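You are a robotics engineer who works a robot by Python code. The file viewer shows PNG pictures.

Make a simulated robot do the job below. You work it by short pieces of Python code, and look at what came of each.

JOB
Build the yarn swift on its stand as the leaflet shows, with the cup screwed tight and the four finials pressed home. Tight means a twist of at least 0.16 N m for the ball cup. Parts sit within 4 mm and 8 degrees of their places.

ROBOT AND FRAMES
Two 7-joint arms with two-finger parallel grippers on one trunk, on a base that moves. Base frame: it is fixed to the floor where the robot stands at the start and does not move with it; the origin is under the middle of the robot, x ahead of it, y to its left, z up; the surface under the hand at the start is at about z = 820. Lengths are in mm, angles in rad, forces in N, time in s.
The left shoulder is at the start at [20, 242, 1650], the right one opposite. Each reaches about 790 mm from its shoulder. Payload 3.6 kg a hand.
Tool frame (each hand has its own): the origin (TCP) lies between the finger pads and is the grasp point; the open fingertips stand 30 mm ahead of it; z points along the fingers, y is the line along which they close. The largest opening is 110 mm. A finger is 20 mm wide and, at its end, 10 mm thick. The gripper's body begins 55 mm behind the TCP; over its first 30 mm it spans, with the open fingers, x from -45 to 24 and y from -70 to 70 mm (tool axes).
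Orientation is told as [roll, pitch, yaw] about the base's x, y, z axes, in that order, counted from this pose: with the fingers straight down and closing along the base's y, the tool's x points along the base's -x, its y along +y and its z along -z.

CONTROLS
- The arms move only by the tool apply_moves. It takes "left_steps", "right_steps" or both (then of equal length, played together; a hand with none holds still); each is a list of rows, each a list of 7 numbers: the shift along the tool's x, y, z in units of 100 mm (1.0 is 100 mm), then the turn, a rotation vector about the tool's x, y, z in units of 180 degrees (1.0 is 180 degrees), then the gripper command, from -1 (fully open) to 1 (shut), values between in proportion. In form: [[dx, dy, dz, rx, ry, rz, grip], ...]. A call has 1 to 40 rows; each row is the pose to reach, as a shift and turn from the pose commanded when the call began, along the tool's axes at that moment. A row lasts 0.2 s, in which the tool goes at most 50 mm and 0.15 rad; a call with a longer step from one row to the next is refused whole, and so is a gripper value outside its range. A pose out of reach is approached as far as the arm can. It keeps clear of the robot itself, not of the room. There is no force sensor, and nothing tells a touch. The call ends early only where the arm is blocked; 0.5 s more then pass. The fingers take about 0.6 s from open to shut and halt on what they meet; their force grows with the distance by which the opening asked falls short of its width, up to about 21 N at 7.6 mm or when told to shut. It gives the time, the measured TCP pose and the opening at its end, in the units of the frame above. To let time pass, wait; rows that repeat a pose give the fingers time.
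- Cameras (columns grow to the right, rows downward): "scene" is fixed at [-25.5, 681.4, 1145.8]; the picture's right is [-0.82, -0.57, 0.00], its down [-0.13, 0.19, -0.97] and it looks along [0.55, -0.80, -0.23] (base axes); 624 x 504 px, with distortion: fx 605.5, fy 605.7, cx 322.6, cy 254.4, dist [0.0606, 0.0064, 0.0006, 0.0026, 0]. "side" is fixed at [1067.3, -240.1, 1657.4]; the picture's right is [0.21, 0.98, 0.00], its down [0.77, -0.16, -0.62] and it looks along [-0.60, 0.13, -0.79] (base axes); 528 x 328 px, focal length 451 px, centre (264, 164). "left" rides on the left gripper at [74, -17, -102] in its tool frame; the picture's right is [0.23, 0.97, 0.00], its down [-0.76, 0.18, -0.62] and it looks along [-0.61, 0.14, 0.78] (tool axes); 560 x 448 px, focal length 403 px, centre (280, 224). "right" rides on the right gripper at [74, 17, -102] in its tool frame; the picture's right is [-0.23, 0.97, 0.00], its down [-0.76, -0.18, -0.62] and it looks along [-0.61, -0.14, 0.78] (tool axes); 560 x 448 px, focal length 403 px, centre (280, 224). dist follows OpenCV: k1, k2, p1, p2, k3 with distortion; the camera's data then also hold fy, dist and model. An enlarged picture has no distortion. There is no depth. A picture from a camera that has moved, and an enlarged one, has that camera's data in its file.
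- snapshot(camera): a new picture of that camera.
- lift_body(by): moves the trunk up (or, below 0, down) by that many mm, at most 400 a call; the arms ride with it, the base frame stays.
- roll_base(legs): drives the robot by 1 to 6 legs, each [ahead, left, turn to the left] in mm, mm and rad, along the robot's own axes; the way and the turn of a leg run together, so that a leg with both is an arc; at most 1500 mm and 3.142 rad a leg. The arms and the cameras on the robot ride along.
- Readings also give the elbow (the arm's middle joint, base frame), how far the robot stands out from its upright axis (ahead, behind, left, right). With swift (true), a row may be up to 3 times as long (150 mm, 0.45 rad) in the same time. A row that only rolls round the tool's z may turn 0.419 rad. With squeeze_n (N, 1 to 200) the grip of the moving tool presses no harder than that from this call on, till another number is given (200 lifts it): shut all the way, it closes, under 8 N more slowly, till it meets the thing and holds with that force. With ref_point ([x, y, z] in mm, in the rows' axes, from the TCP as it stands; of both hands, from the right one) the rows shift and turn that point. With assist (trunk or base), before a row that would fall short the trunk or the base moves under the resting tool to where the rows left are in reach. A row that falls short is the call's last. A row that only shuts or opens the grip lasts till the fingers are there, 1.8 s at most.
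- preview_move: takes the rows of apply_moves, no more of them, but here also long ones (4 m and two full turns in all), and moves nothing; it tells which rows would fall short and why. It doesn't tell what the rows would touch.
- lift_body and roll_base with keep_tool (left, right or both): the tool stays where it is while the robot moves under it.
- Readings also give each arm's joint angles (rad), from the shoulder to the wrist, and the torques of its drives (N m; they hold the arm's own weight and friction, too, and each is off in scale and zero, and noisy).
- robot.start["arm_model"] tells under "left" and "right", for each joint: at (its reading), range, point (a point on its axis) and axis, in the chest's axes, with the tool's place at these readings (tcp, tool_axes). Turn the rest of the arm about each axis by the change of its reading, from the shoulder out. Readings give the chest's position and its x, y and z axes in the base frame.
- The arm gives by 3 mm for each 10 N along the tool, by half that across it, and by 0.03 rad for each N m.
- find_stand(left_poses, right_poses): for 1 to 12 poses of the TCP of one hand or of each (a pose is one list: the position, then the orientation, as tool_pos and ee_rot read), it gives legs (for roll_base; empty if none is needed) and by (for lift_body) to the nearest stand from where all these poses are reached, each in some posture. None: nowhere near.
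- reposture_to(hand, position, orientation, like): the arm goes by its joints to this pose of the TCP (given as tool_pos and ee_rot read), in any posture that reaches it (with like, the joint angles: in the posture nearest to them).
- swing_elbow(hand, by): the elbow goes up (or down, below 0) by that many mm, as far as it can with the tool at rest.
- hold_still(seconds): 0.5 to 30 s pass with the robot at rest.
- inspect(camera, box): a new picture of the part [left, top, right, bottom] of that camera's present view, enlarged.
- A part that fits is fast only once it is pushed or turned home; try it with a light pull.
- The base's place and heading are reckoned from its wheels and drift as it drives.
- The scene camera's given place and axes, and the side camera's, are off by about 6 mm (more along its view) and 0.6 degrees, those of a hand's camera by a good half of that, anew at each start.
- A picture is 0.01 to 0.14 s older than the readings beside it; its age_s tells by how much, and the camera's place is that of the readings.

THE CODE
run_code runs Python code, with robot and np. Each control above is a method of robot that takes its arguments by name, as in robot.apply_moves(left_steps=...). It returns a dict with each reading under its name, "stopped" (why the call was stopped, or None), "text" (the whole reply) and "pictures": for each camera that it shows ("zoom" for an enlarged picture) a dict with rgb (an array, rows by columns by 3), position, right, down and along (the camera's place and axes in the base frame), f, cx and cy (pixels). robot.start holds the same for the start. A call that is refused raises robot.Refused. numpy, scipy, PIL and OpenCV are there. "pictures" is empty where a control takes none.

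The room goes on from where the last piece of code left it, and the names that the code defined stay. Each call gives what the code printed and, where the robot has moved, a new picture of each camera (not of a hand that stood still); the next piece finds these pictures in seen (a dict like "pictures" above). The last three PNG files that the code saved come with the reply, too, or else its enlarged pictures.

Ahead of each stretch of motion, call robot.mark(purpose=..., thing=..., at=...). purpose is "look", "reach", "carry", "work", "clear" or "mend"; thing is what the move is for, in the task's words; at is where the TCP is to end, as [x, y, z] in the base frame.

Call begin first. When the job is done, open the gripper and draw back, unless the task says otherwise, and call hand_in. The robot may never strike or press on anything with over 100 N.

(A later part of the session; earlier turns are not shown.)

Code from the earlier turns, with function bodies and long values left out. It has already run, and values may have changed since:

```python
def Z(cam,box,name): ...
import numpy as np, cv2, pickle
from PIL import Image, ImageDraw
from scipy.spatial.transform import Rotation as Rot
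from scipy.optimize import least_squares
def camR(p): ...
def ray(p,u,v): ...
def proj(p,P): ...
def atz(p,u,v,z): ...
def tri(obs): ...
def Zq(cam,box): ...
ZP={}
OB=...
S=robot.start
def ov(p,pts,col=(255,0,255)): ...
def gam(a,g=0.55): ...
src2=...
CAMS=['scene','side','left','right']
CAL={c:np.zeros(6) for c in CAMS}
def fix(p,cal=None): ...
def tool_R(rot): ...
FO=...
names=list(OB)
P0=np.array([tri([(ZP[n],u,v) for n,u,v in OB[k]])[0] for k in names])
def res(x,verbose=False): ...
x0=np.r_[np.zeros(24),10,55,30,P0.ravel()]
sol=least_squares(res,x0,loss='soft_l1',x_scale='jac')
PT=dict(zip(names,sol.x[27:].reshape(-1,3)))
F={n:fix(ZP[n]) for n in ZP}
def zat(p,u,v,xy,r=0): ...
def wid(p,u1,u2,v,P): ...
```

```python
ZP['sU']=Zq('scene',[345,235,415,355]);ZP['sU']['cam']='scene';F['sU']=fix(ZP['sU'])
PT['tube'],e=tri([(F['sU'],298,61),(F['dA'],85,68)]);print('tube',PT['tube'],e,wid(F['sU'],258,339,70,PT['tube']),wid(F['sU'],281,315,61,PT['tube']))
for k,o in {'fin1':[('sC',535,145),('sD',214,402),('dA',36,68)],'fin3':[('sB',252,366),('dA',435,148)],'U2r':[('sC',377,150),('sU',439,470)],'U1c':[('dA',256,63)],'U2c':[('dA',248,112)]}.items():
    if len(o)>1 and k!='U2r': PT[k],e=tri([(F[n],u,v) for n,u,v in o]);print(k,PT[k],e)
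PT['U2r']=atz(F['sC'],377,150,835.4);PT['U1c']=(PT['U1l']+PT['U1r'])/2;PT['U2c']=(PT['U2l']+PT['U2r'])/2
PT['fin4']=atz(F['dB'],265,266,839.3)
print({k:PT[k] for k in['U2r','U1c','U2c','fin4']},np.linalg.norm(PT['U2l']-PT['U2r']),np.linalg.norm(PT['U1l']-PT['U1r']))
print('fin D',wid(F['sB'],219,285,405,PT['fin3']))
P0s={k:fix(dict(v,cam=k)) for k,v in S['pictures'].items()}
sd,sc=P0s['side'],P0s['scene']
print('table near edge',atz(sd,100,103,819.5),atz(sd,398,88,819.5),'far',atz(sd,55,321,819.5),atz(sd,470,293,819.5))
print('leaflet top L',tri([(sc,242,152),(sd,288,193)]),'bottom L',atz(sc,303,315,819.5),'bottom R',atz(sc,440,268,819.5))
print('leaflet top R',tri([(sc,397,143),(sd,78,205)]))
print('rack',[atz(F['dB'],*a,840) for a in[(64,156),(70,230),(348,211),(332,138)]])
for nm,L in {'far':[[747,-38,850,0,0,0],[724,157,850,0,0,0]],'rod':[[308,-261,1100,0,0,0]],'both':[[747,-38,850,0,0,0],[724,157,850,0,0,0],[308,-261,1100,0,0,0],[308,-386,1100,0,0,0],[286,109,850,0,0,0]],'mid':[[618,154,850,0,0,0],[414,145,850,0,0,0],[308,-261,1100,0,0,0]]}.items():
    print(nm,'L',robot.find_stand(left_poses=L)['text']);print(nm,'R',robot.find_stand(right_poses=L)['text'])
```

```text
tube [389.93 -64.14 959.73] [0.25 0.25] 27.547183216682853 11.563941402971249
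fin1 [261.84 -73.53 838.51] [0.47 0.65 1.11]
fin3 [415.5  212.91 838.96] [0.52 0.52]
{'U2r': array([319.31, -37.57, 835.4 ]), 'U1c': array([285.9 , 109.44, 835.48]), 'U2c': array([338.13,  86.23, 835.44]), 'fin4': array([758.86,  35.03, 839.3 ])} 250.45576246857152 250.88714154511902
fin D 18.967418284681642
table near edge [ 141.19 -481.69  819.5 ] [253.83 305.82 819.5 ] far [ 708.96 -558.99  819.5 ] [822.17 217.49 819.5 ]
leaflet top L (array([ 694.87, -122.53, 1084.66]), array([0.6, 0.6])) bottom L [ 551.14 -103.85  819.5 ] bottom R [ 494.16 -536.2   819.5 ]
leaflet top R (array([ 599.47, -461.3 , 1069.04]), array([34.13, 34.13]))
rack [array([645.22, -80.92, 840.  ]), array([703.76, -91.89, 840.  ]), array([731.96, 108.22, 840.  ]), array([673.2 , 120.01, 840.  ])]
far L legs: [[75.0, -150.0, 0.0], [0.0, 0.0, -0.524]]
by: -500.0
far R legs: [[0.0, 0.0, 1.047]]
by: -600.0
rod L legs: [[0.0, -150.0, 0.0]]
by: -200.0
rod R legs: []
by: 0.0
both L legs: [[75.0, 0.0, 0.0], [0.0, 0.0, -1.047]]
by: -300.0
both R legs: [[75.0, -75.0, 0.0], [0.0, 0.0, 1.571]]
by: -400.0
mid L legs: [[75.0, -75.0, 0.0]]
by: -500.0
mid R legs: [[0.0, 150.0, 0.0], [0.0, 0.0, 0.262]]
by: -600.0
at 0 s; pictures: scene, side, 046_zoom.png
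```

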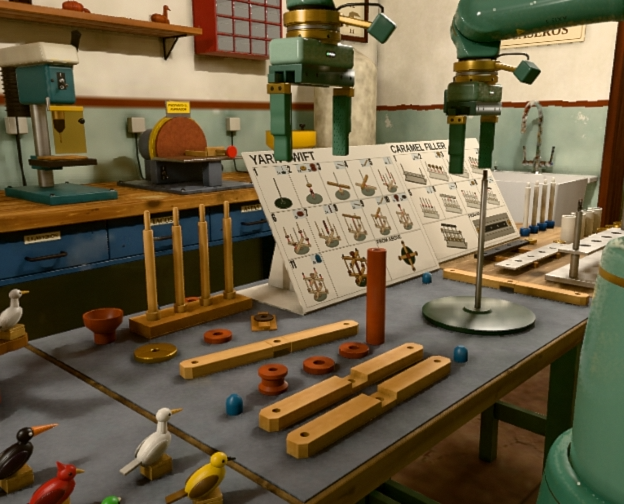

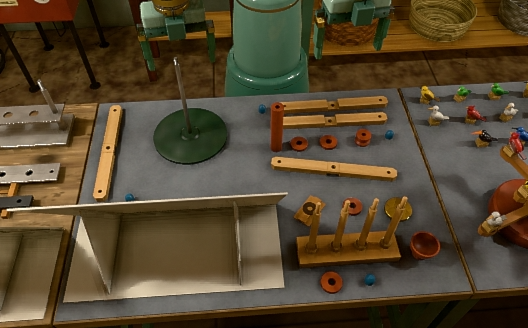

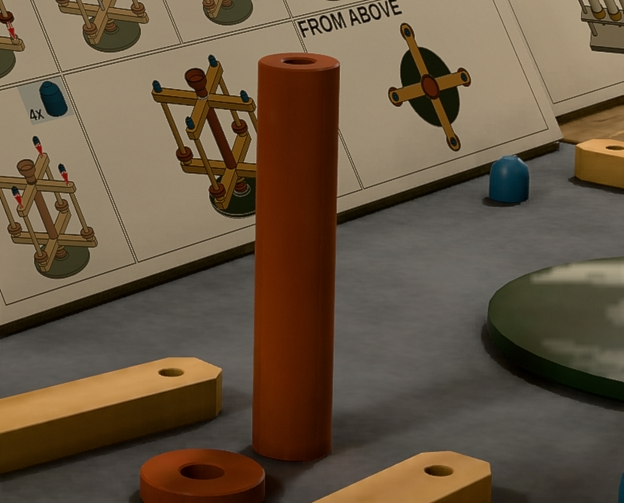

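```python
import time
src3='''
AM=robot.start['arm_model']
def fk(h,q,full=False):
    m=AM[h];R=np.eye(3);t=np.zeros(3);pts=[];axs=[]
    for i in range(7):
        a=np.array(m['axis'][i]);a=a/np.linalg.norm(a);p=np.array(m['point'][i])
        pts.append(R@p+t);axs.append(R@a)
        Ri=Rot.from_rotvec(a*(q[i]-m['at'][i])).as_matrix()
        t=R@(p-Ri@p)+t;R=R@Ri
    T=R@np.array(m['tcp'])+t;RT=R@np.array(m['tool_axes']).T
    return (T,RT,np.array(pts),np.array(axs)) if full else (T,RT)
def Rz(a): return Rot.from_euler('z',a).as_matrix()
def ori(az,tilt=0):
    "az: direction (deg) of the tool's x (camera side) seen from above; tilt>0: fingers swing toward az (camera up)"
    a=np.radians(az);t=np.radians(tilt);e=np.array([np.cos(a),np.sin(a),0]);up=np.array([0,0,1.])
    z=-up*np.cos(t)+e*np.sin(t);x=e*np.cos(t)+up*np.sin(t)
    return np.array([x,np.cross(z,x),z]).T
def ikstep(h,q,T,R,qrest=None,n=30,k=0.05):
    q=np.array(q,float);rg=np.array(AM[h]['range'])
    for it in range(n):
        t,r,p,a=fk(h,q,True)
        e=np.r_[(T-t)/300,Rot.from_matrix(R@r.T).as_rotvec()]
        J=np.vstack([np.cross(a,t-p).T/300,a.T])
        Ji=J.T@np.linalg.inv(J@J.T+1e-4*np.eye(6))
        dq=Ji@e
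        if qrest is not None and it<n-5: dq+=k*(np.eye(7)-Ji@J)@((qrest-q)*np.array([1,1,1,0,.2,.2,.1]))
        s=np.abs(dq).max()
        if s>.3:dq*=.3/s
        q=np.clip(q+dq,rg[:,0]+.02,rg[:,1]-.02)
    t,r=fk(h,q)
    return q,np.linalg.norm(T-t),np.linalg.norm(Rot.from_matrix(R@r.T).as_rotvec())
def iksols(h,T,R,stand,qrest=None):
    C=np.array([stand[0],stand[1],stand[3]]);H=Rz(np.radians(stand[2]))
    out=[];q0=np.array(AM[h]['at']) if qrest is None else np.array(qrest)
    for q5,q6,q7 in [(.6,-1.5,1),(.6,-1.5,-2),(-.6,1.5,-1),(-.6,1.5,2),(2,1,0),(-2,-1,0),(2,-1,0),(-2,1,0)]:
        q,e,er=ikstep(h,np.r_[q0[:4],q5,q6,q7],H.T@(np.array(T)-C),H.T@R,q0,n=50,k=.2)
        if e<1 and er<.01 and not any(np.abs(q-o[0]).max()<.5 for o in out):
            out.append((q,H@fk(h,q,True)[2][3]+C))
    return out
'''
open('kin.py','w').write(src3);exec(src3)
print(ori(180),tool_R([0,0,0]))
def show(nm,h,P,az,tilt,stand,off=24):
    R=ori(az,tilt);T=np.array(P)-R[:,2]*off
    s=iksols(h,T,R,stand,qrest=[.2,.4,-.3,1.3,0,0,0] if h=='left' else [.2,.4,-.3,1.3,0,0,0])
    print(nm,az,tilt,*['\n    %s el %s'%(q,e.round()) for q,e in s])
for stand in [(0,0,0,1300),(10,-20,-45,1300)]:
    print('STAND',stand)
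    show('spool','left',[414,145,835],-40,47,stand)
    show('spool','left',[414,145,835],-90,47,stand)
    show('brass','left',[618,154,824],-20,47,stand)
    show('rodtop','left',[308,-261,1080],-70,47,stand)
    show('rodbot','left',[308,-261,850],-70,47,stand)
    show('pegv','left',[690,40,960],150,0,stand)
    show('pegv','left',[690,40,960],-30,0,stand)
# column size
print([atz(sd,u,v,z).round() for u,v,z in[(233,30,950),(303,30,950),(225,80,750),(310,80,750)]])
for u,v in[(602,260),(590,330),(575,425),(548,460),(540,500)]:
    o,d=ray(sc,u,v);t=-(o[:2]@d[:2])/(d[:2]@d[:2]);p=o+t*d;print(p.round(),np.linalg.norm(p[:2]))
```

```text
[[-1.  0. -0.]
 [ 0.  1.  0.]
 [ 0.  0. -1.]] [[-1.  0.  0.]
 [ 0.  1.  0.]
 [ 0.  0. -1.]]
STAND (0, 0, 0, 1300)
spool -40 47 
    [-0.08  0.36 -0.33  1.79  0.89 -0.95  2.95] el [  23.  344. 1004.] 
    [ 0.09  0.63 -0.68  1.79  0.75 -0.73 -2.98] el [  65.  412. 1041.] 
    [-0.01  0.51 -0.49  1.79 -2.75  0.84 -0.47] el [  41.  381. 1020.]
spool -90 47 
    [ 0.31  0.42 -0.4   1.31  1.79 -1.58  2.14] el [ 135.  358. 1033.] 
    [ 0.44  0.58 -0.74  1.31 -1.94  1.31 -1.81] el [ 154.  398. 1064.] 
    [ 1.34  0.58 -2.41  1.31 -2.84 -0.63  1.03] el [ 279.  397. 1218.]
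brass -20 47 
    [ 0.49  0.02 -0.19  0.95  0.56 -0.74  2.98] el [ 192.  244. 1039.] 
    [ 0.57  0.2  -0.6   0.95  0.64 -0.64 -2.98] el [ 206.  289. 1053.] 
    [ 0.55  0.18 -0.54  0.95 -2.84  0.65 -0.23] el [ 203.  283. 1050.]
rodtop -70 47 
    [ 0.5  -0.37 -1.    1.74  0.84 -1.76 -2.59] el [ 168.  107. 1060.]
rodbot -70 47 
    [ 0.36 -0.22 -1.17  1.23  0.53 -0.87 -2.98] el [ 136.  148. 1025.]
pegv 150 0
pegv -30 0
STAND (10, -20, -45, 1300)
spool -40 47 
    [-1.03  0.17  0.4   2.09  0.96 -0.43  2.77] el [  66.  358. 1119.] 
    [-1.02  0.15  0.42  2.09 -2.37  0.46 -0.65] el [  62.  353. 1116.]
spool -90 47 
    [-0.9   0.5   0.52  1.79  2.02 -1.16  1.85] el [ 173.  389. 1115.] 
    [-1.07  0.8   0.33  1.79 -1.26  0.76 -1.96] el [ 237.  422. 1176.] 
    [-0.48  1.55 -0.96  1.79 -2.07 -0.65  0.02] el [ 415.  357. 1265.]
brass -20 47 
    [-0.48  1.29 -0.49  1.72 -0.27 -0.7  -0.89] el [ 388.  362. 1200.] 
    [-0.67  0.95  0.01  1.72  0.   -0.56 -1.62] el [ 313.  380. 1141.] 
    [-0.29  0.1   0.75  1.72  0.79 -0.92  2.98] el [183. 221. 999.] 
    [-0.66  1.01 -0.05  1.72  2.79  0.58  1.36] el [ 325.  380. 1151.]
rodtop -70 47 
    [ 0.34  0.19 -0.72  2.42  0.87 -2.2  -1.94] el [ 310.   77. 1015.] 
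    [ 0.2   0.   -0.6   2.42  2.33  2.21 -0.61] el [245.  66. 999.]
rodbot -70 47 
    [-0.32 -0.28 -0.23  1.89  0.24 -1.    2.98] el [  83.  119. 1008.] 
    [ 0.    0.31 -0.79  1.89  0.14 -1.08 -2.35] el [262. 175. 997.] 
    [-0.07  0.23 -0.69  1.89  2.72  1.06  0.08] el [232. 175. 991.]
pegv 150 0 
    [ 0.56  0.84 -0.19  1.25  1.61 -2.22  0.94] el [ 453.  201. 1134.] 
    [ 0.65  0.99 -0.51  1.25 -2.72  1.99  2.74] el [ 467.  224. 1171.]
pegv -30 0 
    [ 0.56  0.83 -0.18  1.25  1.61 -2.23 -2.2 ] el [ 452.  200. 1134.] 
    [ 0.69  1.02 -0.59  1.25 -2.65  1.95 -0.36] el [ 469.  227. 1179.] 
    [ 0.56  0.58  0.19  1.25  2.53  2.52 -1.09] el [ 432.  147. 1096.]
[array([  85., -110.,  950.]), array([124.,  66., 950.]), array([  44., -138.,  750.]), array([ 98., 109., 750.])]
[  85.   14. 1001.] 85.68454118896607
[ 89.  15. 925.] 90.13893037813826
[ 95.  17. 815.] 96.12834971595296
[117.  26. 769.] 120.15494353478594
[122.  28. 719.] 125.41689873518283
at 0 s; pictures: none, as the robot has not moved
```

```python
a=Z('scene',[255,0,415,130],'z1.png');b=Z('scene',[425,0,624,160],'z2.png');a['cam']=b['cam']='scene'
Image.fromarray(gam(a['rgb'],.7)).save('z1.png');Image.fromarray(gam(b['rgb'],.7)).save('z2.png')
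HA,HB=fix(a),fix(b)
R=tool_R(S['left_ee_rot']);T=np.array(S['left_tool_pos'])
print(proj(HA,T+R@np.array([74,-17,-102])))
R2=tool_R(S['right_ee_rot']);T2=np.array(S['right_tool_pos'])
print(proj(HB,T2+R2@np.array([74,17,-102])))
for z in[-55,-85,-110,-135,-160,-190]: print(z,proj(HA,T+R@np.array([0,0,z])),proj(HB,T2+R2@np.array([0,0,z])))
print('mm/px',np.linalg.norm(T-HA['position'])/HA['f'],np.linalg.norm(T2-HB['position'])/HB['f'])
for P in[[-45,-20,-70],[-45,20,-70]]: print(proj(F['dL'],T+R@np.array(P)))
```

```text
[472.69 152.84]
[307.7 253.7]
-55 [229.54 326.31] [159.58 359.08]
-85 [229.31 223.15] [163.08 295.87]
-110 [229.11 135.7 ] [166.04 242.5 ]
-135 [228.92  46.88] [169.04 188.49]
-160 [228.71 -43.35] [172.07 133.83]
-190 [ 228.47 -153.54] [175.76  67.35]
mm/px 0.3157138455440083 0.5181139348452365
[253.43 113.48]
[365.28  98.43]
at 0 s; pictures: z1.png, z2.png
```

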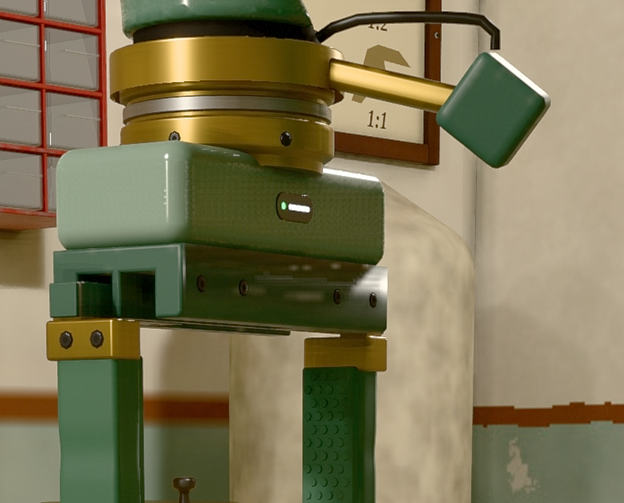

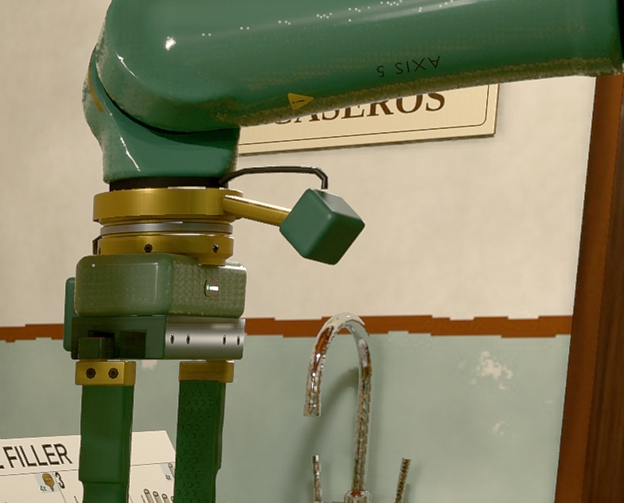

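```python
a=Zq('scene',[300,330,624,504]);Image.fromarray(gam(a['rgb'],.5)).save('z1.png')
a=Zq('side',[160,0,400,130]);Image.fromarray(gam(a['rgb'],.5)).save('z2.png')
print(atz(sc,487,462,0),atz(sc,590,322,819.5),atz(sc,305,503,819.5))
for uv in[(565,385),(490,420)]:
    o,d=ray(sc,*uv);print([ (o+d*t).round() for t in(900,1100,1300,1500,1800,2100)])
```

```text
[  571.26 -1174.76     0.  ] [ 151.32 -341.21  819.5 ] [251.17 302.91 819.5 ]
[array([ 138., -132.,  793.]), array([ 174., -312.,  715.]), array([ 211., -493.,  637.]), array([ 247., -673.,  558.]), array([ 301., -943.,  441.]), array([  356., -1214.,   323.])]
[array([219., -84., 738.]), array([ 274., -254.,  647.]), array([ 328., -423.,  556.]), array([ 382., -593.,  466.]), array([ 464., -848.,  329.]), array([  546., -1102.,   193.])]
at 0 s; pictures: z1.png, z2.png
```

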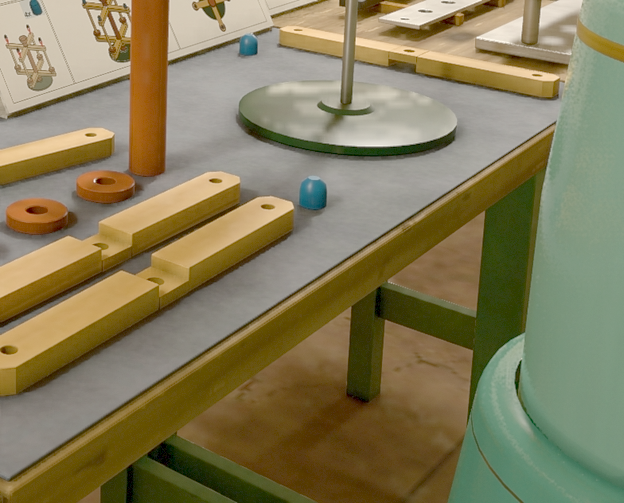

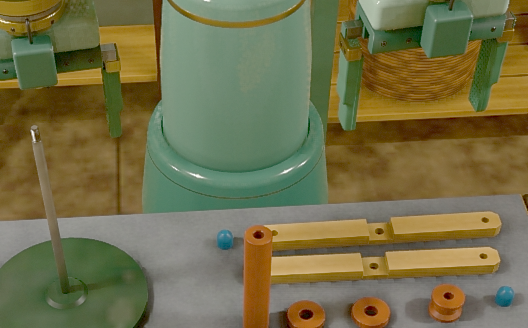

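```python
def sweep(h,T,R,stand):
    "all elbow places for a pose: list of (q, elbow)"
    C=np.array([stand[0],stand[1],stand[3]]);H=Rz(np.radians(stand[2]));out=[]
    for qr in([0,0.0,0,1.3],[.2,.4,-.3,1.3],[.3,.9,-.6,1.3],[.5,1.4,-1.0,1.3]):
        q0=np.r_[qr,.8,-1.6,1.0]
        for q7 in (1,-1.5):
            q0[6]=q7
            q,e,er=ikstep(h,q0,H.T@(np.array(T)-C),H.T@R,q0,n=40,k=.25)
            if e<1 and er<.01: out.append((q,H@fk(h,q,True)[2][3]+C));break
    return out
TASK=[('spool',[414,145,838],165,-40),('rodtop',[308,-261,1085],115,-40),('rodbot',[308,-261,852],115,-40),('brass',[618,154,824],175,-40),('U1',[292,154,828],82.6,-15),('U1top',[314,-216,1090],82.6,-15),('U1bot',[314,-216,878],82.6,-15),
('peg1',[677,-60,960],172,0),('pegC',[292,-385,1030],130,0),('ring1',[393,-8,824],120,-40),('ring4',[747,-38,824],172,-40),('ringC',[292,-385,900],125,-40),('ringD',[432,-277,900],75,-40),('ringB',[184,-245,900],95,-40),('tubetop',[308,-261,1170],120,0),('cup',[724,157,850],172,0),('fin4',[759,35,826],172,-10),('fin1',[262,-74,826],120,0)]
stand=(20,-30,-45,1300)
for nm,P,az,t in TASK:
    R=ori(az,t);T=np.array(P)-R[:,2]*24
    print(nm,*['\n    %s el %s'%(q,e.round()) for q,e in sweep('left',T,R,stand)[1:3]])
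R=ori(172.6,-15)
for P in([272,-452,828],[263,-255,1090],[263,-255,878]):
    print('R',*['\n    %s el %s'%(q,e.round()) for q,e in sweep('right',np.array(P)-R[:,2]*24,R,stand)[1:3]])
```

```text
spool 
    [-1.07  0.37  0.14  2.25 -0.11 -0.83  1.28] el [ 119.  379. 1136.] 
    [-0.36  1.33 -1.11  2.25 -0.14 -1.51  2.69] el [ 399.  353. 1202.]
rodtop 
    [ 0.28 -0.05 -0.65  2.4   1.01 -2.65  1.38] el [ 258.   25. 1009.] 
    [ 0.59  0.26 -0.9   2.4   1.28 -2.56  1.81] el [ 377.   37. 1055.]
rodbot 
    [-0.05  0.2  -0.72  1.93  0.2  -1.32  0.82] el [240. 152. 990.] 
    [ 0.16  0.37 -0.99  1.93  0.27 -1.38  1.15] el [ 314.  146. 1007.]
brass 
    [-0.52  0.54  0.31  1.8   0.41 -0.99  1.03] el [ 247.  321. 1058.] 
    [-0.14  1.37 -0.85  1.8   0.18 -0.94  2.32] el [ 424.  335. 1216.]
U1 
    [-1.13  0.29  0.35  2.32  1.07 -1.31 -0.68] el [  94.  378. 1149.] 
    [-0.33  1.52 -1.2   2.32 -0.03 -0.69  0.98] el [ 421.  349. 1256.]
U1top 
    [ 0.88  0.43 -0.85  2.25  2.21 -2.67  1.61] el [ 450.   36. 1128.] 
    [ 0.95  0.48 -0.92  2.25  2.11 -2.48  1.5 ] el [ 465.   41. 1148.]
U1bot 
    [ 0.15  0.21 -0.6   1.98  1.06 -2.12  0.53] el [288. 113. 998.] 
    [ 0.35  0.43 -0.88  1.98  1.16 -1.92  0.7 ] el [ 366.  120. 1031.]
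peg1 
    [ 0.67  0.58 -0.16  1.23  1.48 -2.39  1.49] el [ 455.  115. 1112.] 
    [ 0.75  0.77 -0.51  1.23  1.65 -2.14  1.49] el [ 477.  148. 1147.]
pegC 
    [ 1.   -0.17 -0.9   1.24  1.77 -2.59  2.  ] el [ 338. -114. 1152.] 
    [ 1.15 -0.08 -1.14  1.24  1.85 -2.32  1.92] el [ 370. -113. 1185.]
ring1 
    [-0.74  0.67 -0.16  2.16  0.29 -0.7   0.57] el [ 236.  364. 1098.] 
    [-0.25  1.17 -0.93  2.16 -0.21 -0.83  1.62] el [ 389.  337. 1157.]
ring4 
    [ 0.31  0.55 -0.22  1.17  0.38 -1.04  1.1 ] el [ 393.  161. 1052.] 
    [ 0.41  0.73 -0.6   1.17  0.5  -1.    1.37] el [ 428.  182. 1087.]
ringC 
    [ 0.25 -0.16 -0.8   1.58  0.11 -1.54  1.1 ] el [ 222.   12. 1009.] 
    [ 0.42 -0.02 -1.01  1.58  0.3  -1.62  1.36] el [ 281.    6. 1022.]
ringD 
    [ 0.27  0.32 -0.35  1.67  1.27 -1.5  -0.25] el [ 343.  113. 1019.] 
    [ 0.42  0.56 -0.68  1.67  1.33 -1.21 -0.16] el [ 404.  138. 1059.]
ringB 
    [-0.14  0.18 -0.91  2.16  0.28 -1.48  0.66] el [212. 169. 990.] 
    [ 0.09  0.32 -1.13  2.16  0.33 -1.53  0.96] el [283. 151. 998.]
tubetop 
    [ 1.43  0.28 -1.14  1.84  2.63 -2.63  2.35] el [ 464.  -46. 1269.] 
    [ 1.5   0.31 -1.22  1.84  2.54 -2.45  2.21] el [ 469.  -40. 1288.]
cup 
    [ 0.4   0.85 -0.04  0.85  1.33 -1.73  0.67] el [ 447.  216. 1122.] 
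    [ 0.46  0.99 -0.44  0.85  1.58 -1.56  0.7 ] el [ 459.  234. 1151.]
fin4 
    [ 0.66  0.63 -0.17  0.65  0.98 -1.43  0.66] el [ 458.  128. 1116.] 
    [ 0.7   0.72 -0.5   0.65  1.22 -1.34  0.72] el [ 468.  141. 1130.]
fin1 
    [-0.19  0.34 -0.64  2.16  0.98 -2.27  1.3 ] el [ 244.  212. 1001.] 
    [ 0.08  0.57 -0.96  2.16  1.11 -2.12  1.55] el [ 337.  205. 1027.]
R 
    [ 0.4   0.12 -0.46  1.39  0.88 -1.74  0.31] el [ -51. -336. 1024.] 
    [ 0.53  0.3  -0.77  1.39  1.05 -1.6   0.46] el [ -66. -389. 1049.]
R 
    [ 1.05  0.19 -1.11  2.11  2.07 -2.59  2.  ] el [  36. -433. 1156.] 
    [ 1.17  0.24 -1.22  2.11  1.97 -2.34  1.89] el [  34. -453. 1189.]
R 
    [ 0.16 -0.03 -0.75  1.85  0.8  -2.13  0.86] el [ -67. -245.  996.] 
    [ 0.37  0.15 -0.99  1.85  0.99 -2.05  1.1 ] el [ -63. -320. 1014.]
at 0 s; pictures: none, as the robot has not moved
```

```python
ST=dict(S)
LOG=[]
def upd(r):
    for k,v in r.items():
        if k not in('pictures','text'): ST[k]=v
    LOG.append({k:v for k,v in r.items() if k not in('pictures','text')})
    if r.get('stopped'): print('STOPPED',r['stopped'])
    return r
robot.mark(purpose='reach',thing='spool',at=[429,141,856])
r=upd(robot.lift_body(by=-260,keep_tool='both'));print(r['text'])
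```

```text
clock: 0.5
left_tool_pos: [405.9, 68.6, 1126.3]
left_ee_rot: [0.001, 0.002, 0.0]
left_grip_width: 110.2
left_joint angles: [0.333, -0.138, -0.407, 1.145, 0.583, -1.82, 1.0]
left_joint torques: [10.46, -4.87, 1.04, 5.94, -0.03, 0.07, -0.17]
left_elbow: [150.5, 186.1, 1364.4]
left hand out of reach, approached as far as the arm can: row 1
right_tool_pos: [327.9, -249.6, 1090.8]
right_ee_rot: [0.001, 0.001, 0.0]
right_grip_width: 110.0
right_joint angles: [-0.017, 0.084, -0.073, 1.508, 0.642, -1.792, 0.627]
right_joint torques: [6.18, 1.04, 1.36, 3.37, 0.01, 0.1, 0.05]
right_elbow: [45.7, -265.9, 1336.9]
trunk travel left (down, up): [-757.0, 6.0]
robot x, y, heading: [-0.7, 0.1, 0.001]
stands out: [465.0, 270.0, 302.0, 319.0]
chest position: [0.1, 0.9, 1645.2]
chest axes: [[1.0, 0.0, 0.0005], [0.0, 1.0, 0.0001], [-0.0005, -0.0001, 1.0]]
at 1 s; pictures: scene, side
```

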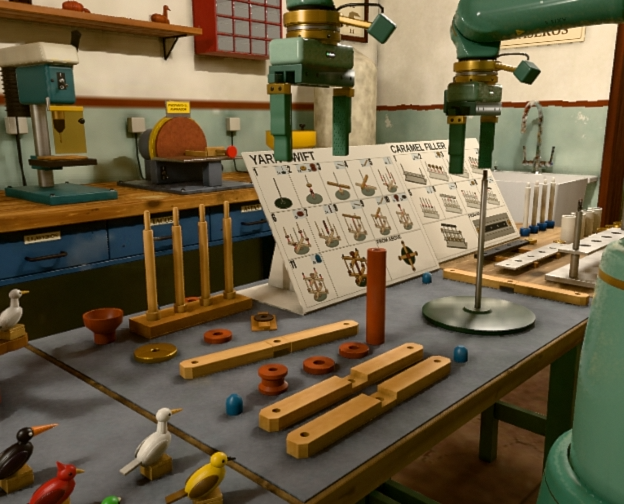

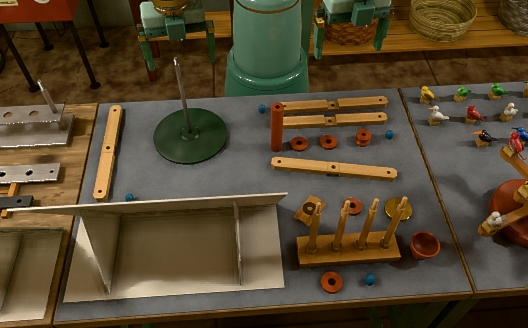

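```python
for h in('left','right'):
    rows=[[0,0,-0.2*i,0,0,0,-1] for i in range(1,14)]
    r=robot.preview_move(**{h+'_steps':rows});print(h,r['text']);print({k:v for k,v in r.items() if k not in('text','pictures')})
r=robot.preview_move(left_steps=[[0,0.3*i,0,0,0,0,-1] for i in range(1,6)]);print(r['text'])
```

```text
left every row is in reach
{'stopped': None, 'every row is in reach': ''}
right every row is in reach
{'stopped': None, 'every row is in reach': ''}
every row is in reach
at 1 s; pictures: scene, side
```

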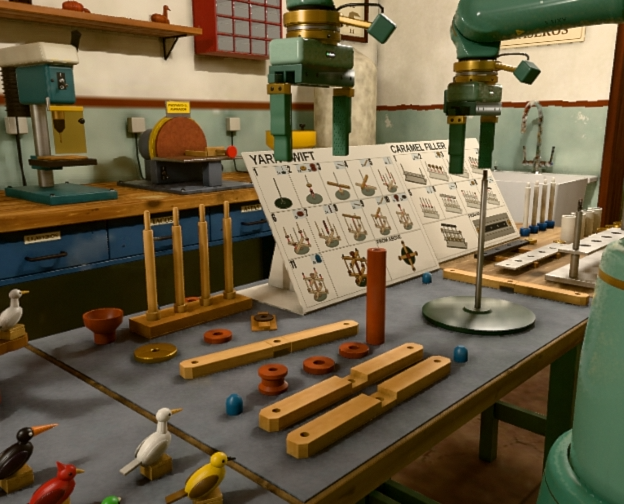

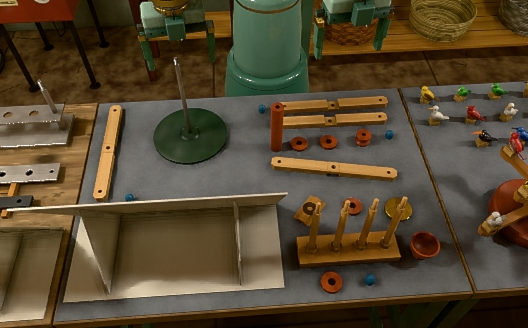

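```python
src4='''
from scipy.spatial.transform import Slerp
from scipy.ndimage import gaussian_filter1d
DR=np.zeros(3)   # drift of the odometry: world = Rz(DR[2]) @ odo + DR[:2]
def o2w(T,R=None):
    H=Rz(DR[2]);T=H@np.array(T,float)+[DR[0],DR[1],0]
    return T if R is None else (T,H@R)
def meas(h): return o2w(ST[h+'_tool_pos'],tool_R(ST[h+'_ee_rot']))
CMD={};GRIP={'left':110.,'right':110.}
def sync(*hs):
    for h in hs or('left','right'): CMD[h]=meas(h)
def pose(P,az,tilt=0,off=24):
    R=ori(az,tilt);return np.array(P,float)-R[:,2]*off,R
def mkpath(start,w0,wps,v=40,w=.13,blend=25,ease=True,off=24):
    "wps: (T,R[,width[,speed]]); a blended line, timed in rows"
    Ps=[start[0]+start[1][:,2]*off];Rs=[start[1]];W=[w0];V=[]
    for p in wps:
        Ps.append(p[0]+p[1][:,2]*off);Rs.append(p[1]);W.append(p[2] if len(p)>2 and p[2] is not None else W[-1]);V.append(p[3] if len(p)>3 else v)
    D=[];rv0=Rot.from_matrix(Rs[0])
    for i in range(len(V)):
        a=Rot.from_matrix(Rs[i+1]@Rs[i].T).magnitude();L=np.linalg.norm(Ps[i+1]-Ps[i])
        n=max(int(max(L,a*300,2)),2);sl=Slerp([0,1],Rot.from_matrix([Rs[i],Rs[i+1]]));s=np.arange(n)/n
        q=sl(s).as_quat()
        for k in range(n): D.append(np.r_[Ps[i]+(Ps[i+1]-Ps[i])*s[k],q[k],W[i]+(W[i+1]-W[i])*s[k],V[i]])
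    D.append(np.r_[Ps[-1],Rot.from_matrix(Rs[-1]).as_quat(),W[-1],V[-1]]);D=np.array(D)
    for k in range(1,len(D)):
        if D[k,3:7]@D[k-1,3:7]<0: D[k,3:7]*=-1
    if len(wps)>1 and blend>0:
        m=min(len(D)-1,int(3*blend));E=np.vstack([2*D[0]-D[m:0:-1],D,2*D[-1]-D[-2:-m-2:-1]])
        E[:m,8]=D[0,8];E[m+len(D):,8]=D[-1,8]
        D=gaussian_filter1d(E,blend/2,axis=0,mode='nearest')[m:m+len(D)]
    RR=Rot.from_quat(D[:,3:7]);TT=D[:,:3]-RR.as_matrix()[:,:,2]*off
    dl=np.linalg.norm(np.diff(TT,axis=0),axis=1);dv=(RR[:-1].inv()*RR[1:]).magnitude()
    dt=np.maximum(np.maximum(dl/D[1:,8],dv/w),1e-6);t=np.r_[0,np.cumsum(dt)];Tt=t[-1]
    if ease and Tt>1.5:
        n=int(np.ceil(Tt+1.0));sp=np.ones(n);sp[0]=.55;sp[-1]=.45
    else: n=max(1,int(np.ceil(Tt-1e-6)));sp=np.ones(n)
    ts=np.cumsum(sp)/sp.sum()*Tt;ts[-1]=Tt
    Ro=Slerp(t,RR)(np.clip(ts,0,Tt)).as_matrix()
    out=[(np.array([np.interp(x,t,TT[:,j]) for j in range(3)]),Ro[i],float(np.interp(x,t,D[:,7]))) for i,x in enumerate(ts)]
    out[-1]=(wps[-1][0],wps[-1][1],W[-1])
    return out
def torows(h,pl):
    T0,R0=CMD[h]
    return [[*(R0.T@(T-T0)/100).tolist(),*(Rot.from_matrix(R0.T@R).as_rotvec()/np.pi).tolist(),float(np.clip(1-wd/55,-1,1))] for T,R,wd in pl]
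def path(h,wps,**k): return mkpath(CMD[h],GRIP[h],wps,**k)
def run(left=None,right=None,quiet=False,**kw):
    pls={h:p for h,p in(('left',left),('right',right)) if p};n=max(len(p) for p in pls.values())
    pls={h:p+[p[-1]]*(n-len(p)) for h,p in pls.items()}
    for i in range(0,n,40):
        r=upd(robot.apply_moves(**{h+'_steps':torows(h,p[i:i+40]) for h,p in pls.items()},**kw))
        bad=r.get('stopped') or 'out of reach' in r['text'] or 'short' in r['text']
        for h,p in pls.items():
            e=p[i:i+40][-1];CMD[h]=(e[0],e[1]);GRIP[h]=e[2]
        if bad:
            print(r['text']);sync(*pls);raise RuntimeError('move fell short')
    if not quiet:
        for h in pls: rep(h)
    return r
def rep(h):
    T,R=meas(h);print(h,'t=%.1f'%ST['clock'],'T',T,'err',T-CMD[h][0],'rot',np.degrees(Rot.from_matrix(R@CMD[h][1].T).as_rotvec()),'w',ST[h+'_grip_width'],'\\n  q',np.array(ST[h+'_joint angles']),'el',o2w(ST[h+'_elbow']).round(),'chest',np.array(ST['chest position']).round(),'tq',np.array(ST[h+'_joint torques']))
def grip(h,wd,n=1,**kw):
    return run(**{h:[(CMD[h][0],CMD[h][1],wd)]*n},**kw)
def prev(h,pl): return robot.preview_move(**{h+'_steps':torows(h,pl[:40])})['text']
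# ---- clearance
def boxpts(lo,hi,s=6):
    ax=[np.linspace(a,b,max(2,int(np.ceil((b-a)/s))+1)) for a,b in zip(lo,hi)]
    G=np.stack(np.meshgrid(*ax,indexing='ij'),-1).reshape(-1,3)
    return G[((G<=np.array(lo)+1e-6)|(G>=np.array(hi)-1e-6)).any(1)]
def cylpts(r,z0,z1):
    return np.array([[r*np.cos(a),r*np.sin(a),z] for a in np.arange(0,6.28,7/r) for z in np.arange(z0,z1+1,7)])
def handpts(h,wd):
    sg=-1 if h=='left' else 1;a=wd/2
    Rc=np.array([[-.227*sg,.974,0],[-.762,-.178*sg,-.622],[-.606,-.141*sg,.783]]).T
    cam=np.array([74,17*sg,-102])+boxpts([-15,-15,-30],[15,15,0])@Rc.T
    fin=np.vstack([boxpts([-10,a,0],[10,a+10,30],4),boxpts([-10,-a-10,0],[10,-a,30],4),boxpts([-13,a,-55],[13,a+15,0]),boxpts([-13,-a-15,-55],[13,-a,0])])
    body=np.vstack([boxpts([-24,-62,-108],[24,62,-55]),boxpts([-45,-20,-108],[-24,20,-55]),cylpts(38,-150,-108),cylpts(52,-230,-150)])
    return {'fing':fin,'body':body,'cam':cam}
SC={}
def sdf(o,P):
    if o[0]=='cyl':
        _,xy,r,z0,z1=o;q=np.stack([np.linalg.norm(P[:,:2]-np.array(xy)[:2],axis=1)-r,np.abs(P[:,2]-(z0+z1)/2)-(z1-z0)/2],1)
    else:
        _,c,R,hs=o;q=np.abs((P-c)@R)-hs
    return np.linalg.norm(np.maximum(q,0),axis=1)+np.minimum(q.max(1),0)
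def bar(a,b,zt):
    a=np.array(a)[:2];b=np.array(b)[:2];d=b-a
    return ('box',np.r_[(a+b)/2,zt-8],Rz(np.arctan2(d[1],d[0])),np.array([141,14,8]))
def chest():
    return o2w(ST['chest position'],np.array(ST['chest axes']).T)
def check(h,pl,skip=(),lim=15,held=None,arm=True,ch=None,q0=None,wd=None):
    C,H=ch or chest();q=np.array(ST[h+'_joint angles']) if q0 is None else q0;worst={};prevp=(CMD[h][0],CMD[h][1],GRIP[h]) if q0 is None else pl[0];qs=[]
    for i,p in enumerate(pl):
        for s in(1/3,2/3,1):
            T=prevp[0]+(p[0]-prevp[0])*s;R=Slerp([0,1],Rot.from_matrix([prevp[1],p[1]]))(s).as_matrix()
            G={k:(v@R.T+T,0) for k,v in handpts(h,wd or max(p[2],0)).items()}
            if held is not None: G['held']=(held@R.T+T,0)
            if s==1 and arm:
                q,e,er=ikstep(h,q,H.T@(T-C),H.T@R,n=8);qs.append(q)
                if e>3: worst[('ik','reach')]=(-e,i)
                pts=fk(h,q,True)[2]@H.T+C;u=np.linspace(0,1,16)[:,None]
                G['fore']=(pts[3]+(pts[5]-pts[3])*u,55);G['upper']=(pts[1]+(pts[3]-pts[1])*u,60)
            for k,(P,rad) in G.items():
                for n,o in SC.items():
                    if n in skip and k in('fing','held'): continue
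                    d=sdf(o,P).min()-rad
                    if d<worst.get((k,n),(1e9,))[0]: worst[(k,n)]=(d,i)
        prevp=p
    print(h,len(pl),'rows;','; '.join('%s-%s %.0f@%d'%(k[0],k[1],v[0],v[1]) for k,v in sorted(worst.items(),key=lambda x:x[1][0]) if v[0]<lim))
    if arm:
        qs=np.array(qs);print('  qend',qs[-1],'\\n  qmin',qs.min(0),'qmax',qs.max(0))
        return qs[-1]
'''
open('mot.py','w').write(src4);exec(src4)
TZ=819.5
SC['table']=('box',np.array([500,-120,TZ-20]),Rz(np.radians(-8.2)),np.array([305,1200,20]))
ROD=np.array([308.2,-261.5,1061.5])
SC['rod']=('cyl',ROD,5,TZ,1061.5);SC['base']=('cyl',ROD,90,TZ,831);SC['boss']=('cyl',ROD,24,TZ,836.5)
for k,r in dict(spool=18,ring1=21,ring2=21,ring3=21,ring4=21,brass=28,wash=16,tube=14,cup=28,fin1=9.5,fin2=9.5,fin3=9.5,fin4=9.5,peg1=7,peg2=7,peg3=7,peg4=7).items(): SC[k]=('cyl',PT[k],r,TZ,PT[k][2])
SC['U1']=bar(PT['U1l'],PT['U1r'],835.5);SC['U2']=bar(PT['U2l'],PT['U2r'],835.5);SC['D1']=bar(PT['D1l'],PT['D1r'],835.5);SC['D2']=bar(PT['D2f'],PT['D2n'],835.5)
SC['rack']=('box',np.array([688.5,14,830]),Rz(np.radians(-8)),np.array([30,102,10.3]))
a=np.array([551.1,-103.9,TZ]);b=np.array([494.2,-536.2,TZ]);t=np.array([694.9,-122.5,1084.7])
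e1=(b-a)/np.linalg.norm(b-a);e2=t-a;e2-=e1*(e1@e2);L2=np.linalg.norm(e2);e2/=L2
SC['leaf']=('box',a+e1*450+e2*L2/2,np.array([e1,e2,np.cross(e1,e2)]).T,np.array([450,L2/2,3]))
print('leaf back',atz(sd,276,205,TZ),atz(sd,284,287,TZ),atz(sd,237,203,1050),atz(sd,243,284,TZ))
SC['leaffoot']=('box',np.array([655,-330,TZ+1]),Rz(np.radians(-7.5)),np.array([115,218,2]))
sync()
pl=path('left',[(*pose([405,147,1140],165,-40),70)])
pr=path('right',[(*pose([327,-252,1130],180,0),110),(*pose([272,-452,1190],172.6,-15),70)])
check('left',pl);check('right',pr);print(prev('left',pl),prev('right',pr))
```

```text
leaf back [ 548.3  -101.45  819.5 ] [ 734.8  -128.98  819.5 ] [ 674.29 -199.32 1050.  ] [ 711.96 -205.59  819.5 ]
left 7 rows; 
  qend [-0.04  0.36 -0.58  1.75  0.26 -1.02  0.72] 
  qmin [-0.04 -0.1  -0.58  1.24  0.26 -1.79  0.72] qmax [ 0.29  0.36 -0.43  1.75  0.57 -1.02  0.98]
right 8 rows; 
  qend [-0.34  0.3   0.49  1.98  1.06 -1.86  0.42] 
  qmin [-0.34  0.04 -0.04  1.59  0.68 -2.1   0.42] qmax [-0.03  0.3   0.49  1.99  1.06 -1.86  0.7 ]
every row is in reach every row is in reach
at 1 s; pictures: scene, side
```

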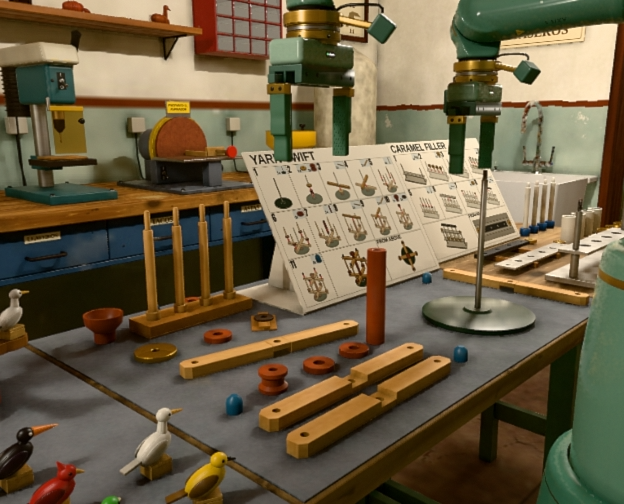

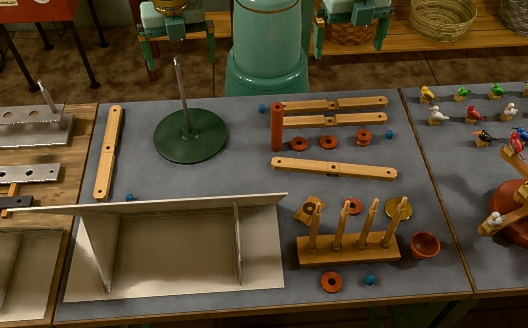

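```python
def posec(P,az,tilt=-44):
    "lowest corner of the leaning fingertips at P"
    R=ori(az,tilt);return np.array(P,float)-R@np.array([10,0,30.]),R
pl=path('left',[(*posec([413.8,145.5,1135],160),70)])
pr=path('right',[(*pose([327,-252,1130],180,0),110),(*pose([272,-452,1190],172.6,-15),70)])
r=run(pl,pr)
```

```text
left t=2.6 T [ 398.5  149.5 1162.3] err [-2.48 -0.67 -1.23] rot [ 0.14  0.13 -0.15] w 70.1 
  q [-0.04  0.39 -0.57  1.74  0.29 -0.88  0.59] el [  36.  348. 1352.] chest [  -0.    1. 1646.] tq [ 5.27  2.01  3.84  6.71 -0.09  0.38 -0.15]
right t=2.6 T [ 265.3 -451.2 1214.7] err [-0.54 -0.    1.52] rot [ 0.05 -0.08  0.2 ] w 69.8 
  q [-0.34  0.3   0.5   1.99  1.07 -1.86  0.41] el [ -53. -346. 1361.] chest [  -0.    1. 1646.] tq [ 1.93  7.02  3.19  3.02 -0.06  0.1   0.08]
at 3 s; pictures: scene, right, left, side
```

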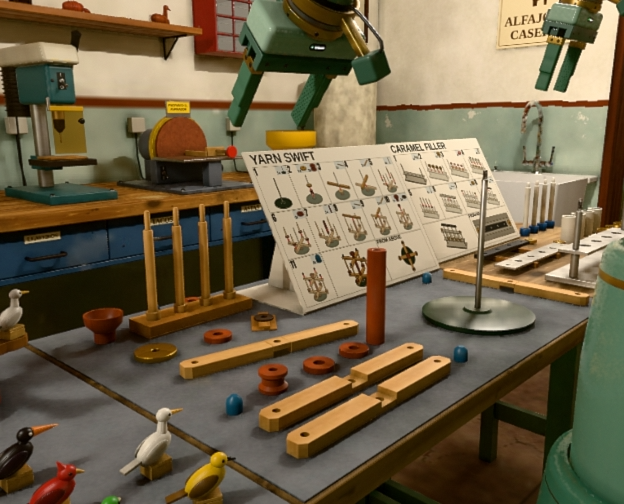

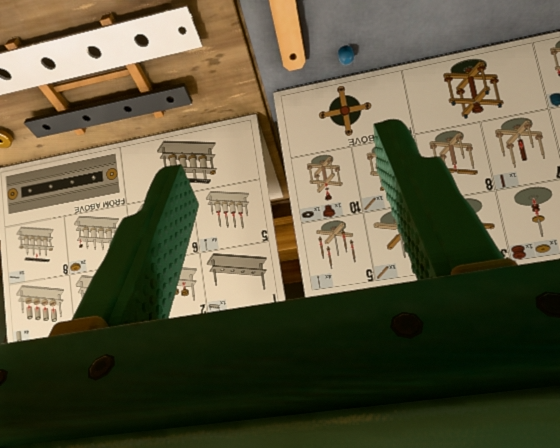

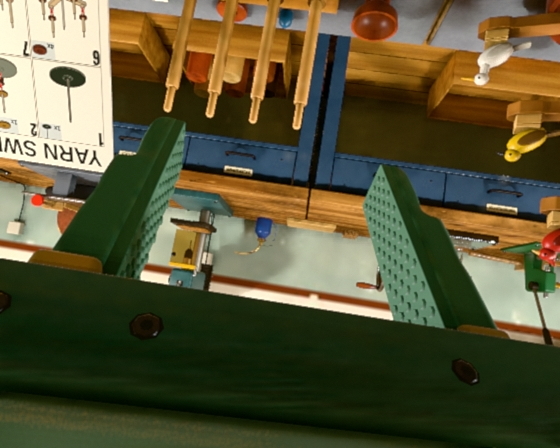

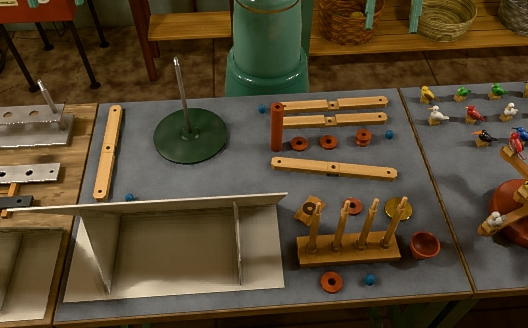

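```python
def ZZ(cam,box,rot=0,g=1):
    p=Zq(cam,box);p['cam']=cam;im=Image.fromarray(gam(p['rgb'],g)).rotate(rot);return p,im
def mont(ims,name,cols=2):
    w=max(i.size[0] for i in ims);h=max(i.size[1] for i in ims);rows=(len(ims)+cols-1)//cols
    M=Image.new('RGB',(w*min(cols,len(ims)),h*rows))
    for k,i in enumerate(ims): M.paste(i,((k%cols)*w,(k//cols)*h))
    M.save(name)
mont([ZZ('right',b,180,.7)[1] for b in([285,145,385,225],[295,210,395,290],[470,175,560,255],[490,110,560,180])],'z1.png')
mont([ZZ('scene',b,0,.7)[1] for b in([275,155,325,205],[305,152,365,205])],'z2.png')
```

```text
at 3 s; pictures: z1.png, z2.png
```

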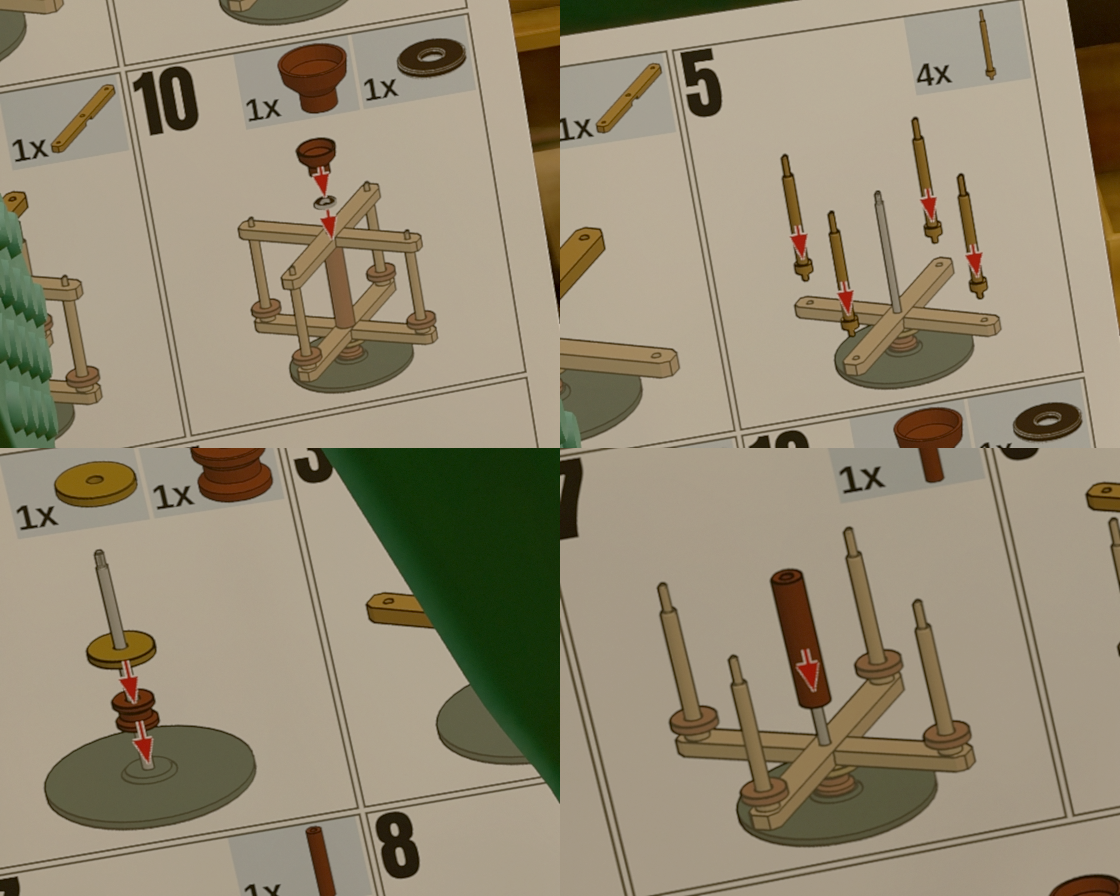

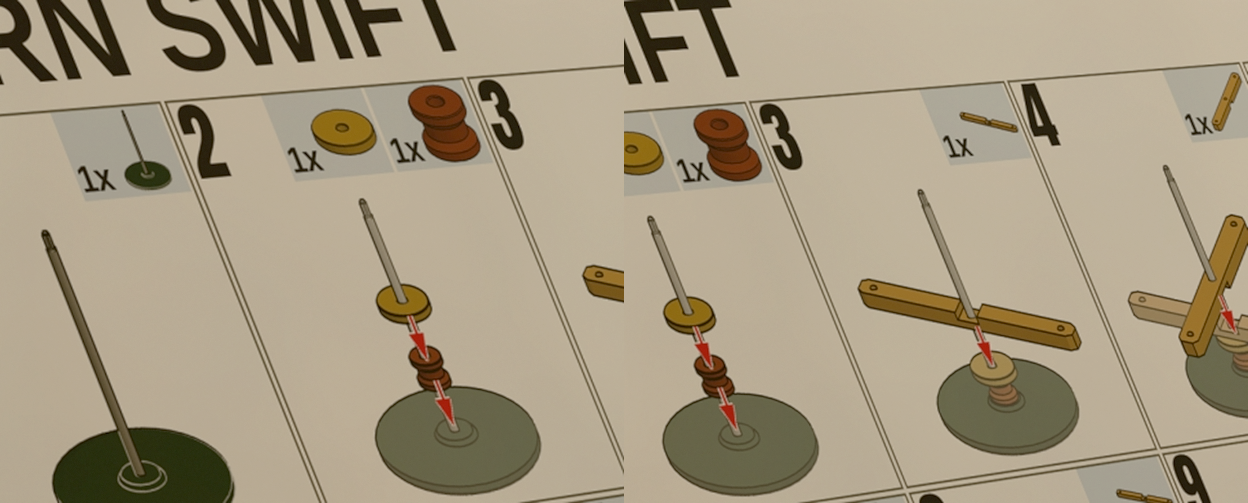

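```python
sync()
def simturn(h,st):
    q=np.array(ST[h+'_joint angles']);T,R=CMD[h]
    for s in np.linspace(0,1,20):
        C=np.array([st[0]*s,st[1]*s,1646]);H=Rz(np.radians(st[2]*s));q,e,er=ikstep(h,q,H.T@(T-C),H.T@R,n=6)
    print(h,q,e);return q
for st in[(20,-30,-45,1390),(25,-30,-38,1390)]:
    ch=(np.array([st[0],st[1],st[3]]),Rz(np.radians(st[2])))
    qr=simturn('right',st);q=simturn('left',st)
    cur=posec([413.8,145.5,879],160)
    seq=[[posec([413.8,145.5,821],160)],[posec([400,120,1000],150),posec([330,-150,1090],125),posec([308,-261,1075],120)],[posec([308,-261,838],120)],
     [posec([280,-210,880],120),posec([300,-100,1020],130),posec([560,154,900],172),posec([618,154,821],175)],[posec([560,120,1000],170),posec([330,-150,1090],125),posec([308,-261,1075],120)],[posec([308,-261,864],120)],
     [posec([280,-210,900],120),pose([290,100,900],90,-20),pose([292,154,828],82.6,-15)],[pose([292,154,1000],82.6,-15),pose([314,-216,1090],82.6,-15)],[pose([314,-216,878],82.6,-15)]]
    for w in seq:
        pl=mkpath(cur,50,w);q=check('left',pl,ch=ch,q0=q,skip=('spool','brass','table','U1'),lim=12);cur=w[-1]
```

```text
right [ 0.37  0.02 -0.3   1.44  0.81 -1.87  0.25] 1.8852829216231156e-13
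left [-1.    0.23  0.18  2.06 -0.22 -0.51  1.02] 2.0495186137532011e-13
left 2 rows; 
  qend [-0.87  0.17  0.17  1.81 -0.35 -0.35  1.  ] 
  qmin [-0.94  0.17  0.17  1.81 -0.35 -0.43  1.  ] qmax [-0.87  0.21  0.17  1.94 -0.28 -0.35  1.01]
left 16 rows; ik-reach -29@12
  qend [-0.11 -0.12 -0.58  2.28  0.22 -1.8   0.7 ] 
  qmin [-1.13 -0.12 -0.58  1.91 -0.3  -1.84  0.69] qmax [-0.11  0.39  0.27  2.49  0.3  -0.4   1.02]
left 7 rows; fing-boss 2@6; fing-base 7@6
  qend [-0.1   0.11 -0.69  1.56 -0.2  -0.87  0.89] 
  qmin [-0.14 -0.07 -0.69  1.56 -0.2  -1.7   0.72] qmax [-0.1   0.12 -0.59  2.24  0.2  -0.87  0.89]
left 19 rows; ik-reach -9@7
  qend [-0.42  0.55  0.09  1.46  0.01 -0.64  1.26] 
  qmin [-0.81  0.13 -0.69  1.46 -0.19 -1.37  0.88] qmax [-0.16  0.56  0.2   2.49  0.12 -0.64  1.28]
left 18 rows; ik-reach -28@14
  qend [ 0.05  0.09 -0.73  2.28  0.37 -1.91  1.03] 
  qmin [-0.77  0.09 -0.73  1.57  0.06 -1.96  1.03] qmax [ 0.05  0.66  0.31  2.49  0.41 -0.71  1.32]
left 7 rows; 
  qend [ 0.05  0.27 -0.93  1.67 -0.09 -1.07  1.18] 
  qmin [ 0.03  0.13 -0.93  1.67 -0.09 -1.82  1.04] qmax [ 0.05  0.28 -0.75  2.24  0.33 -1.07  1.18]
left 13 rows; fing-U2 6@12
  qend [-0.38  1.25 -1.1   1.99  0.03 -0.57  0.76] 
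  qmin [-0.41  0.3  -1.1   1.76 -0.09 -1.21  0.76] qmax [-0.    1.32 -0.92  2.29  0.14 -0.57  1.19]
left 15 rows; ik-reach -22@10; fing-U2 9@0
  qend [ 0.62  0.45 -0.88  2.2   1.7  -2.36  1.19] 
  qmin [-0.51  0.45 -1.08  2.07 -0.09 -2.36  0.76] qmax [ 0.62  1.81 -0.54  2.49  1.7  -0.6   1.19]
left 7 rows; 
  qend [ 0.23  0.36 -0.85  1.72  0.9  -1.6   0.41] 
  qmin [ 0.23  0.36 -0.86  1.72  0.9  -2.33  0.41] qmax [ 0.55  0.43 -0.81  2.18  1.6  -1.6   1.1 ]
right [ 0.26  0.09 -0.2   1.6   0.85 -1.92  0.31] 1.302446348448666e-13
left [-0.9   0.33  0.08  2.06 -0.15 -0.59  0.98] 3.8131724593878115e-13
left 2 rows; 
  qend [-0.79  0.26  0.07  1.81 -0.28 -0.42  0.96] 
  qmin [-0.85  0.26  0.07  1.81 -0.28 -0.51  0.96] qmax [-0.79  0.3   0.07  1.94 -0.21 -0.42  0.97]
left 16 rows; ik-reach -33@11
  qend [ 0.   -0.08 -0.71  2.2   0.3  -1.82  0.79] 
  qmin [-1.11 -0.08 -0.71  1.91 -0.23 -1.9   0.78] qmax [ 0.    0.57  0.16  2.49  0.38 -0.48  0.99]
left 7 rows; fing-boss 2@6; fing-base 7@6
  qend [ 0.02  0.12 -0.87  1.48 -0.15 -0.88  0.95] 
  qmin [-0.02 -0.03 -0.87  1.48 -0.15 -1.73  0.8 ] qmax [ 0.02  0.14 -0.73  2.16  0.27 -0.88  0.95]
left 19 rows; 
  qend [-0.25  0.62 -0.14  1.42  0.01 -0.68  1.33] 
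  qmin [-0.63  0.16 -0.87  1.42 -0.14 -1.47  0.95] qmax [-0.03  0.7  -0.01  2.49  0.13 -0.68  1.37]
left 18 rows; ik-reach -26@13
  qend [ 0.17  0.09 -0.86  2.2   0.44 -1.9   1.08] 
  qmin [-0.57  0.09 -0.86  1.53  0.06 -1.98  1.08] qmax [ 0.17  0.8   0.08  2.49  0.49 -0.76  1.4 ]
left 7 rows; 
  qend [ 0.17  0.24 -1.09  1.59 -0.04 -1.06  1.19] 
  qmin [ 0.16  0.13 -1.09  1.59 -0.04 -1.81  1.09] qmax [ 0.17  0.26 -0.89  2.17  0.4  -1.06  1.19]
left 13 rows; fing-U2 6@12
  qend [-0.06  1.24 -1.33  1.99  0.24 -0.6   0.56] 
  qmin [-0.07  0.27 -1.33  1.69 -0.03 -1.22  0.56] qmax [ 0.13  1.3  -1.08  2.27  0.26 -0.6   1.21]
left 15 rows; ik-reach -22@9; fing-U2 9@0
  qend [ 0.81  0.41 -1.09  2.1   1.65 -2.16  1.09] 
  qmin [-0.07  0.41 -1.33  2.07  0.25 -2.16  0.58] qmax [ 0.81  1.72 -0.99  2.49  1.65 -0.63  1.09]
left 7 rows; 
  qend [ 0.43  0.34 -1.12  1.63  0.97 -1.51  0.45] 
  qmin [ 0.43  0.34 -1.12  1.63  0.97 -2.12  0.45] qmax [ 0.75  0.4  -1.08  2.08  1.58 -1.51  1.03]
at 3 s; pictures: none, as the robot has not moved
```

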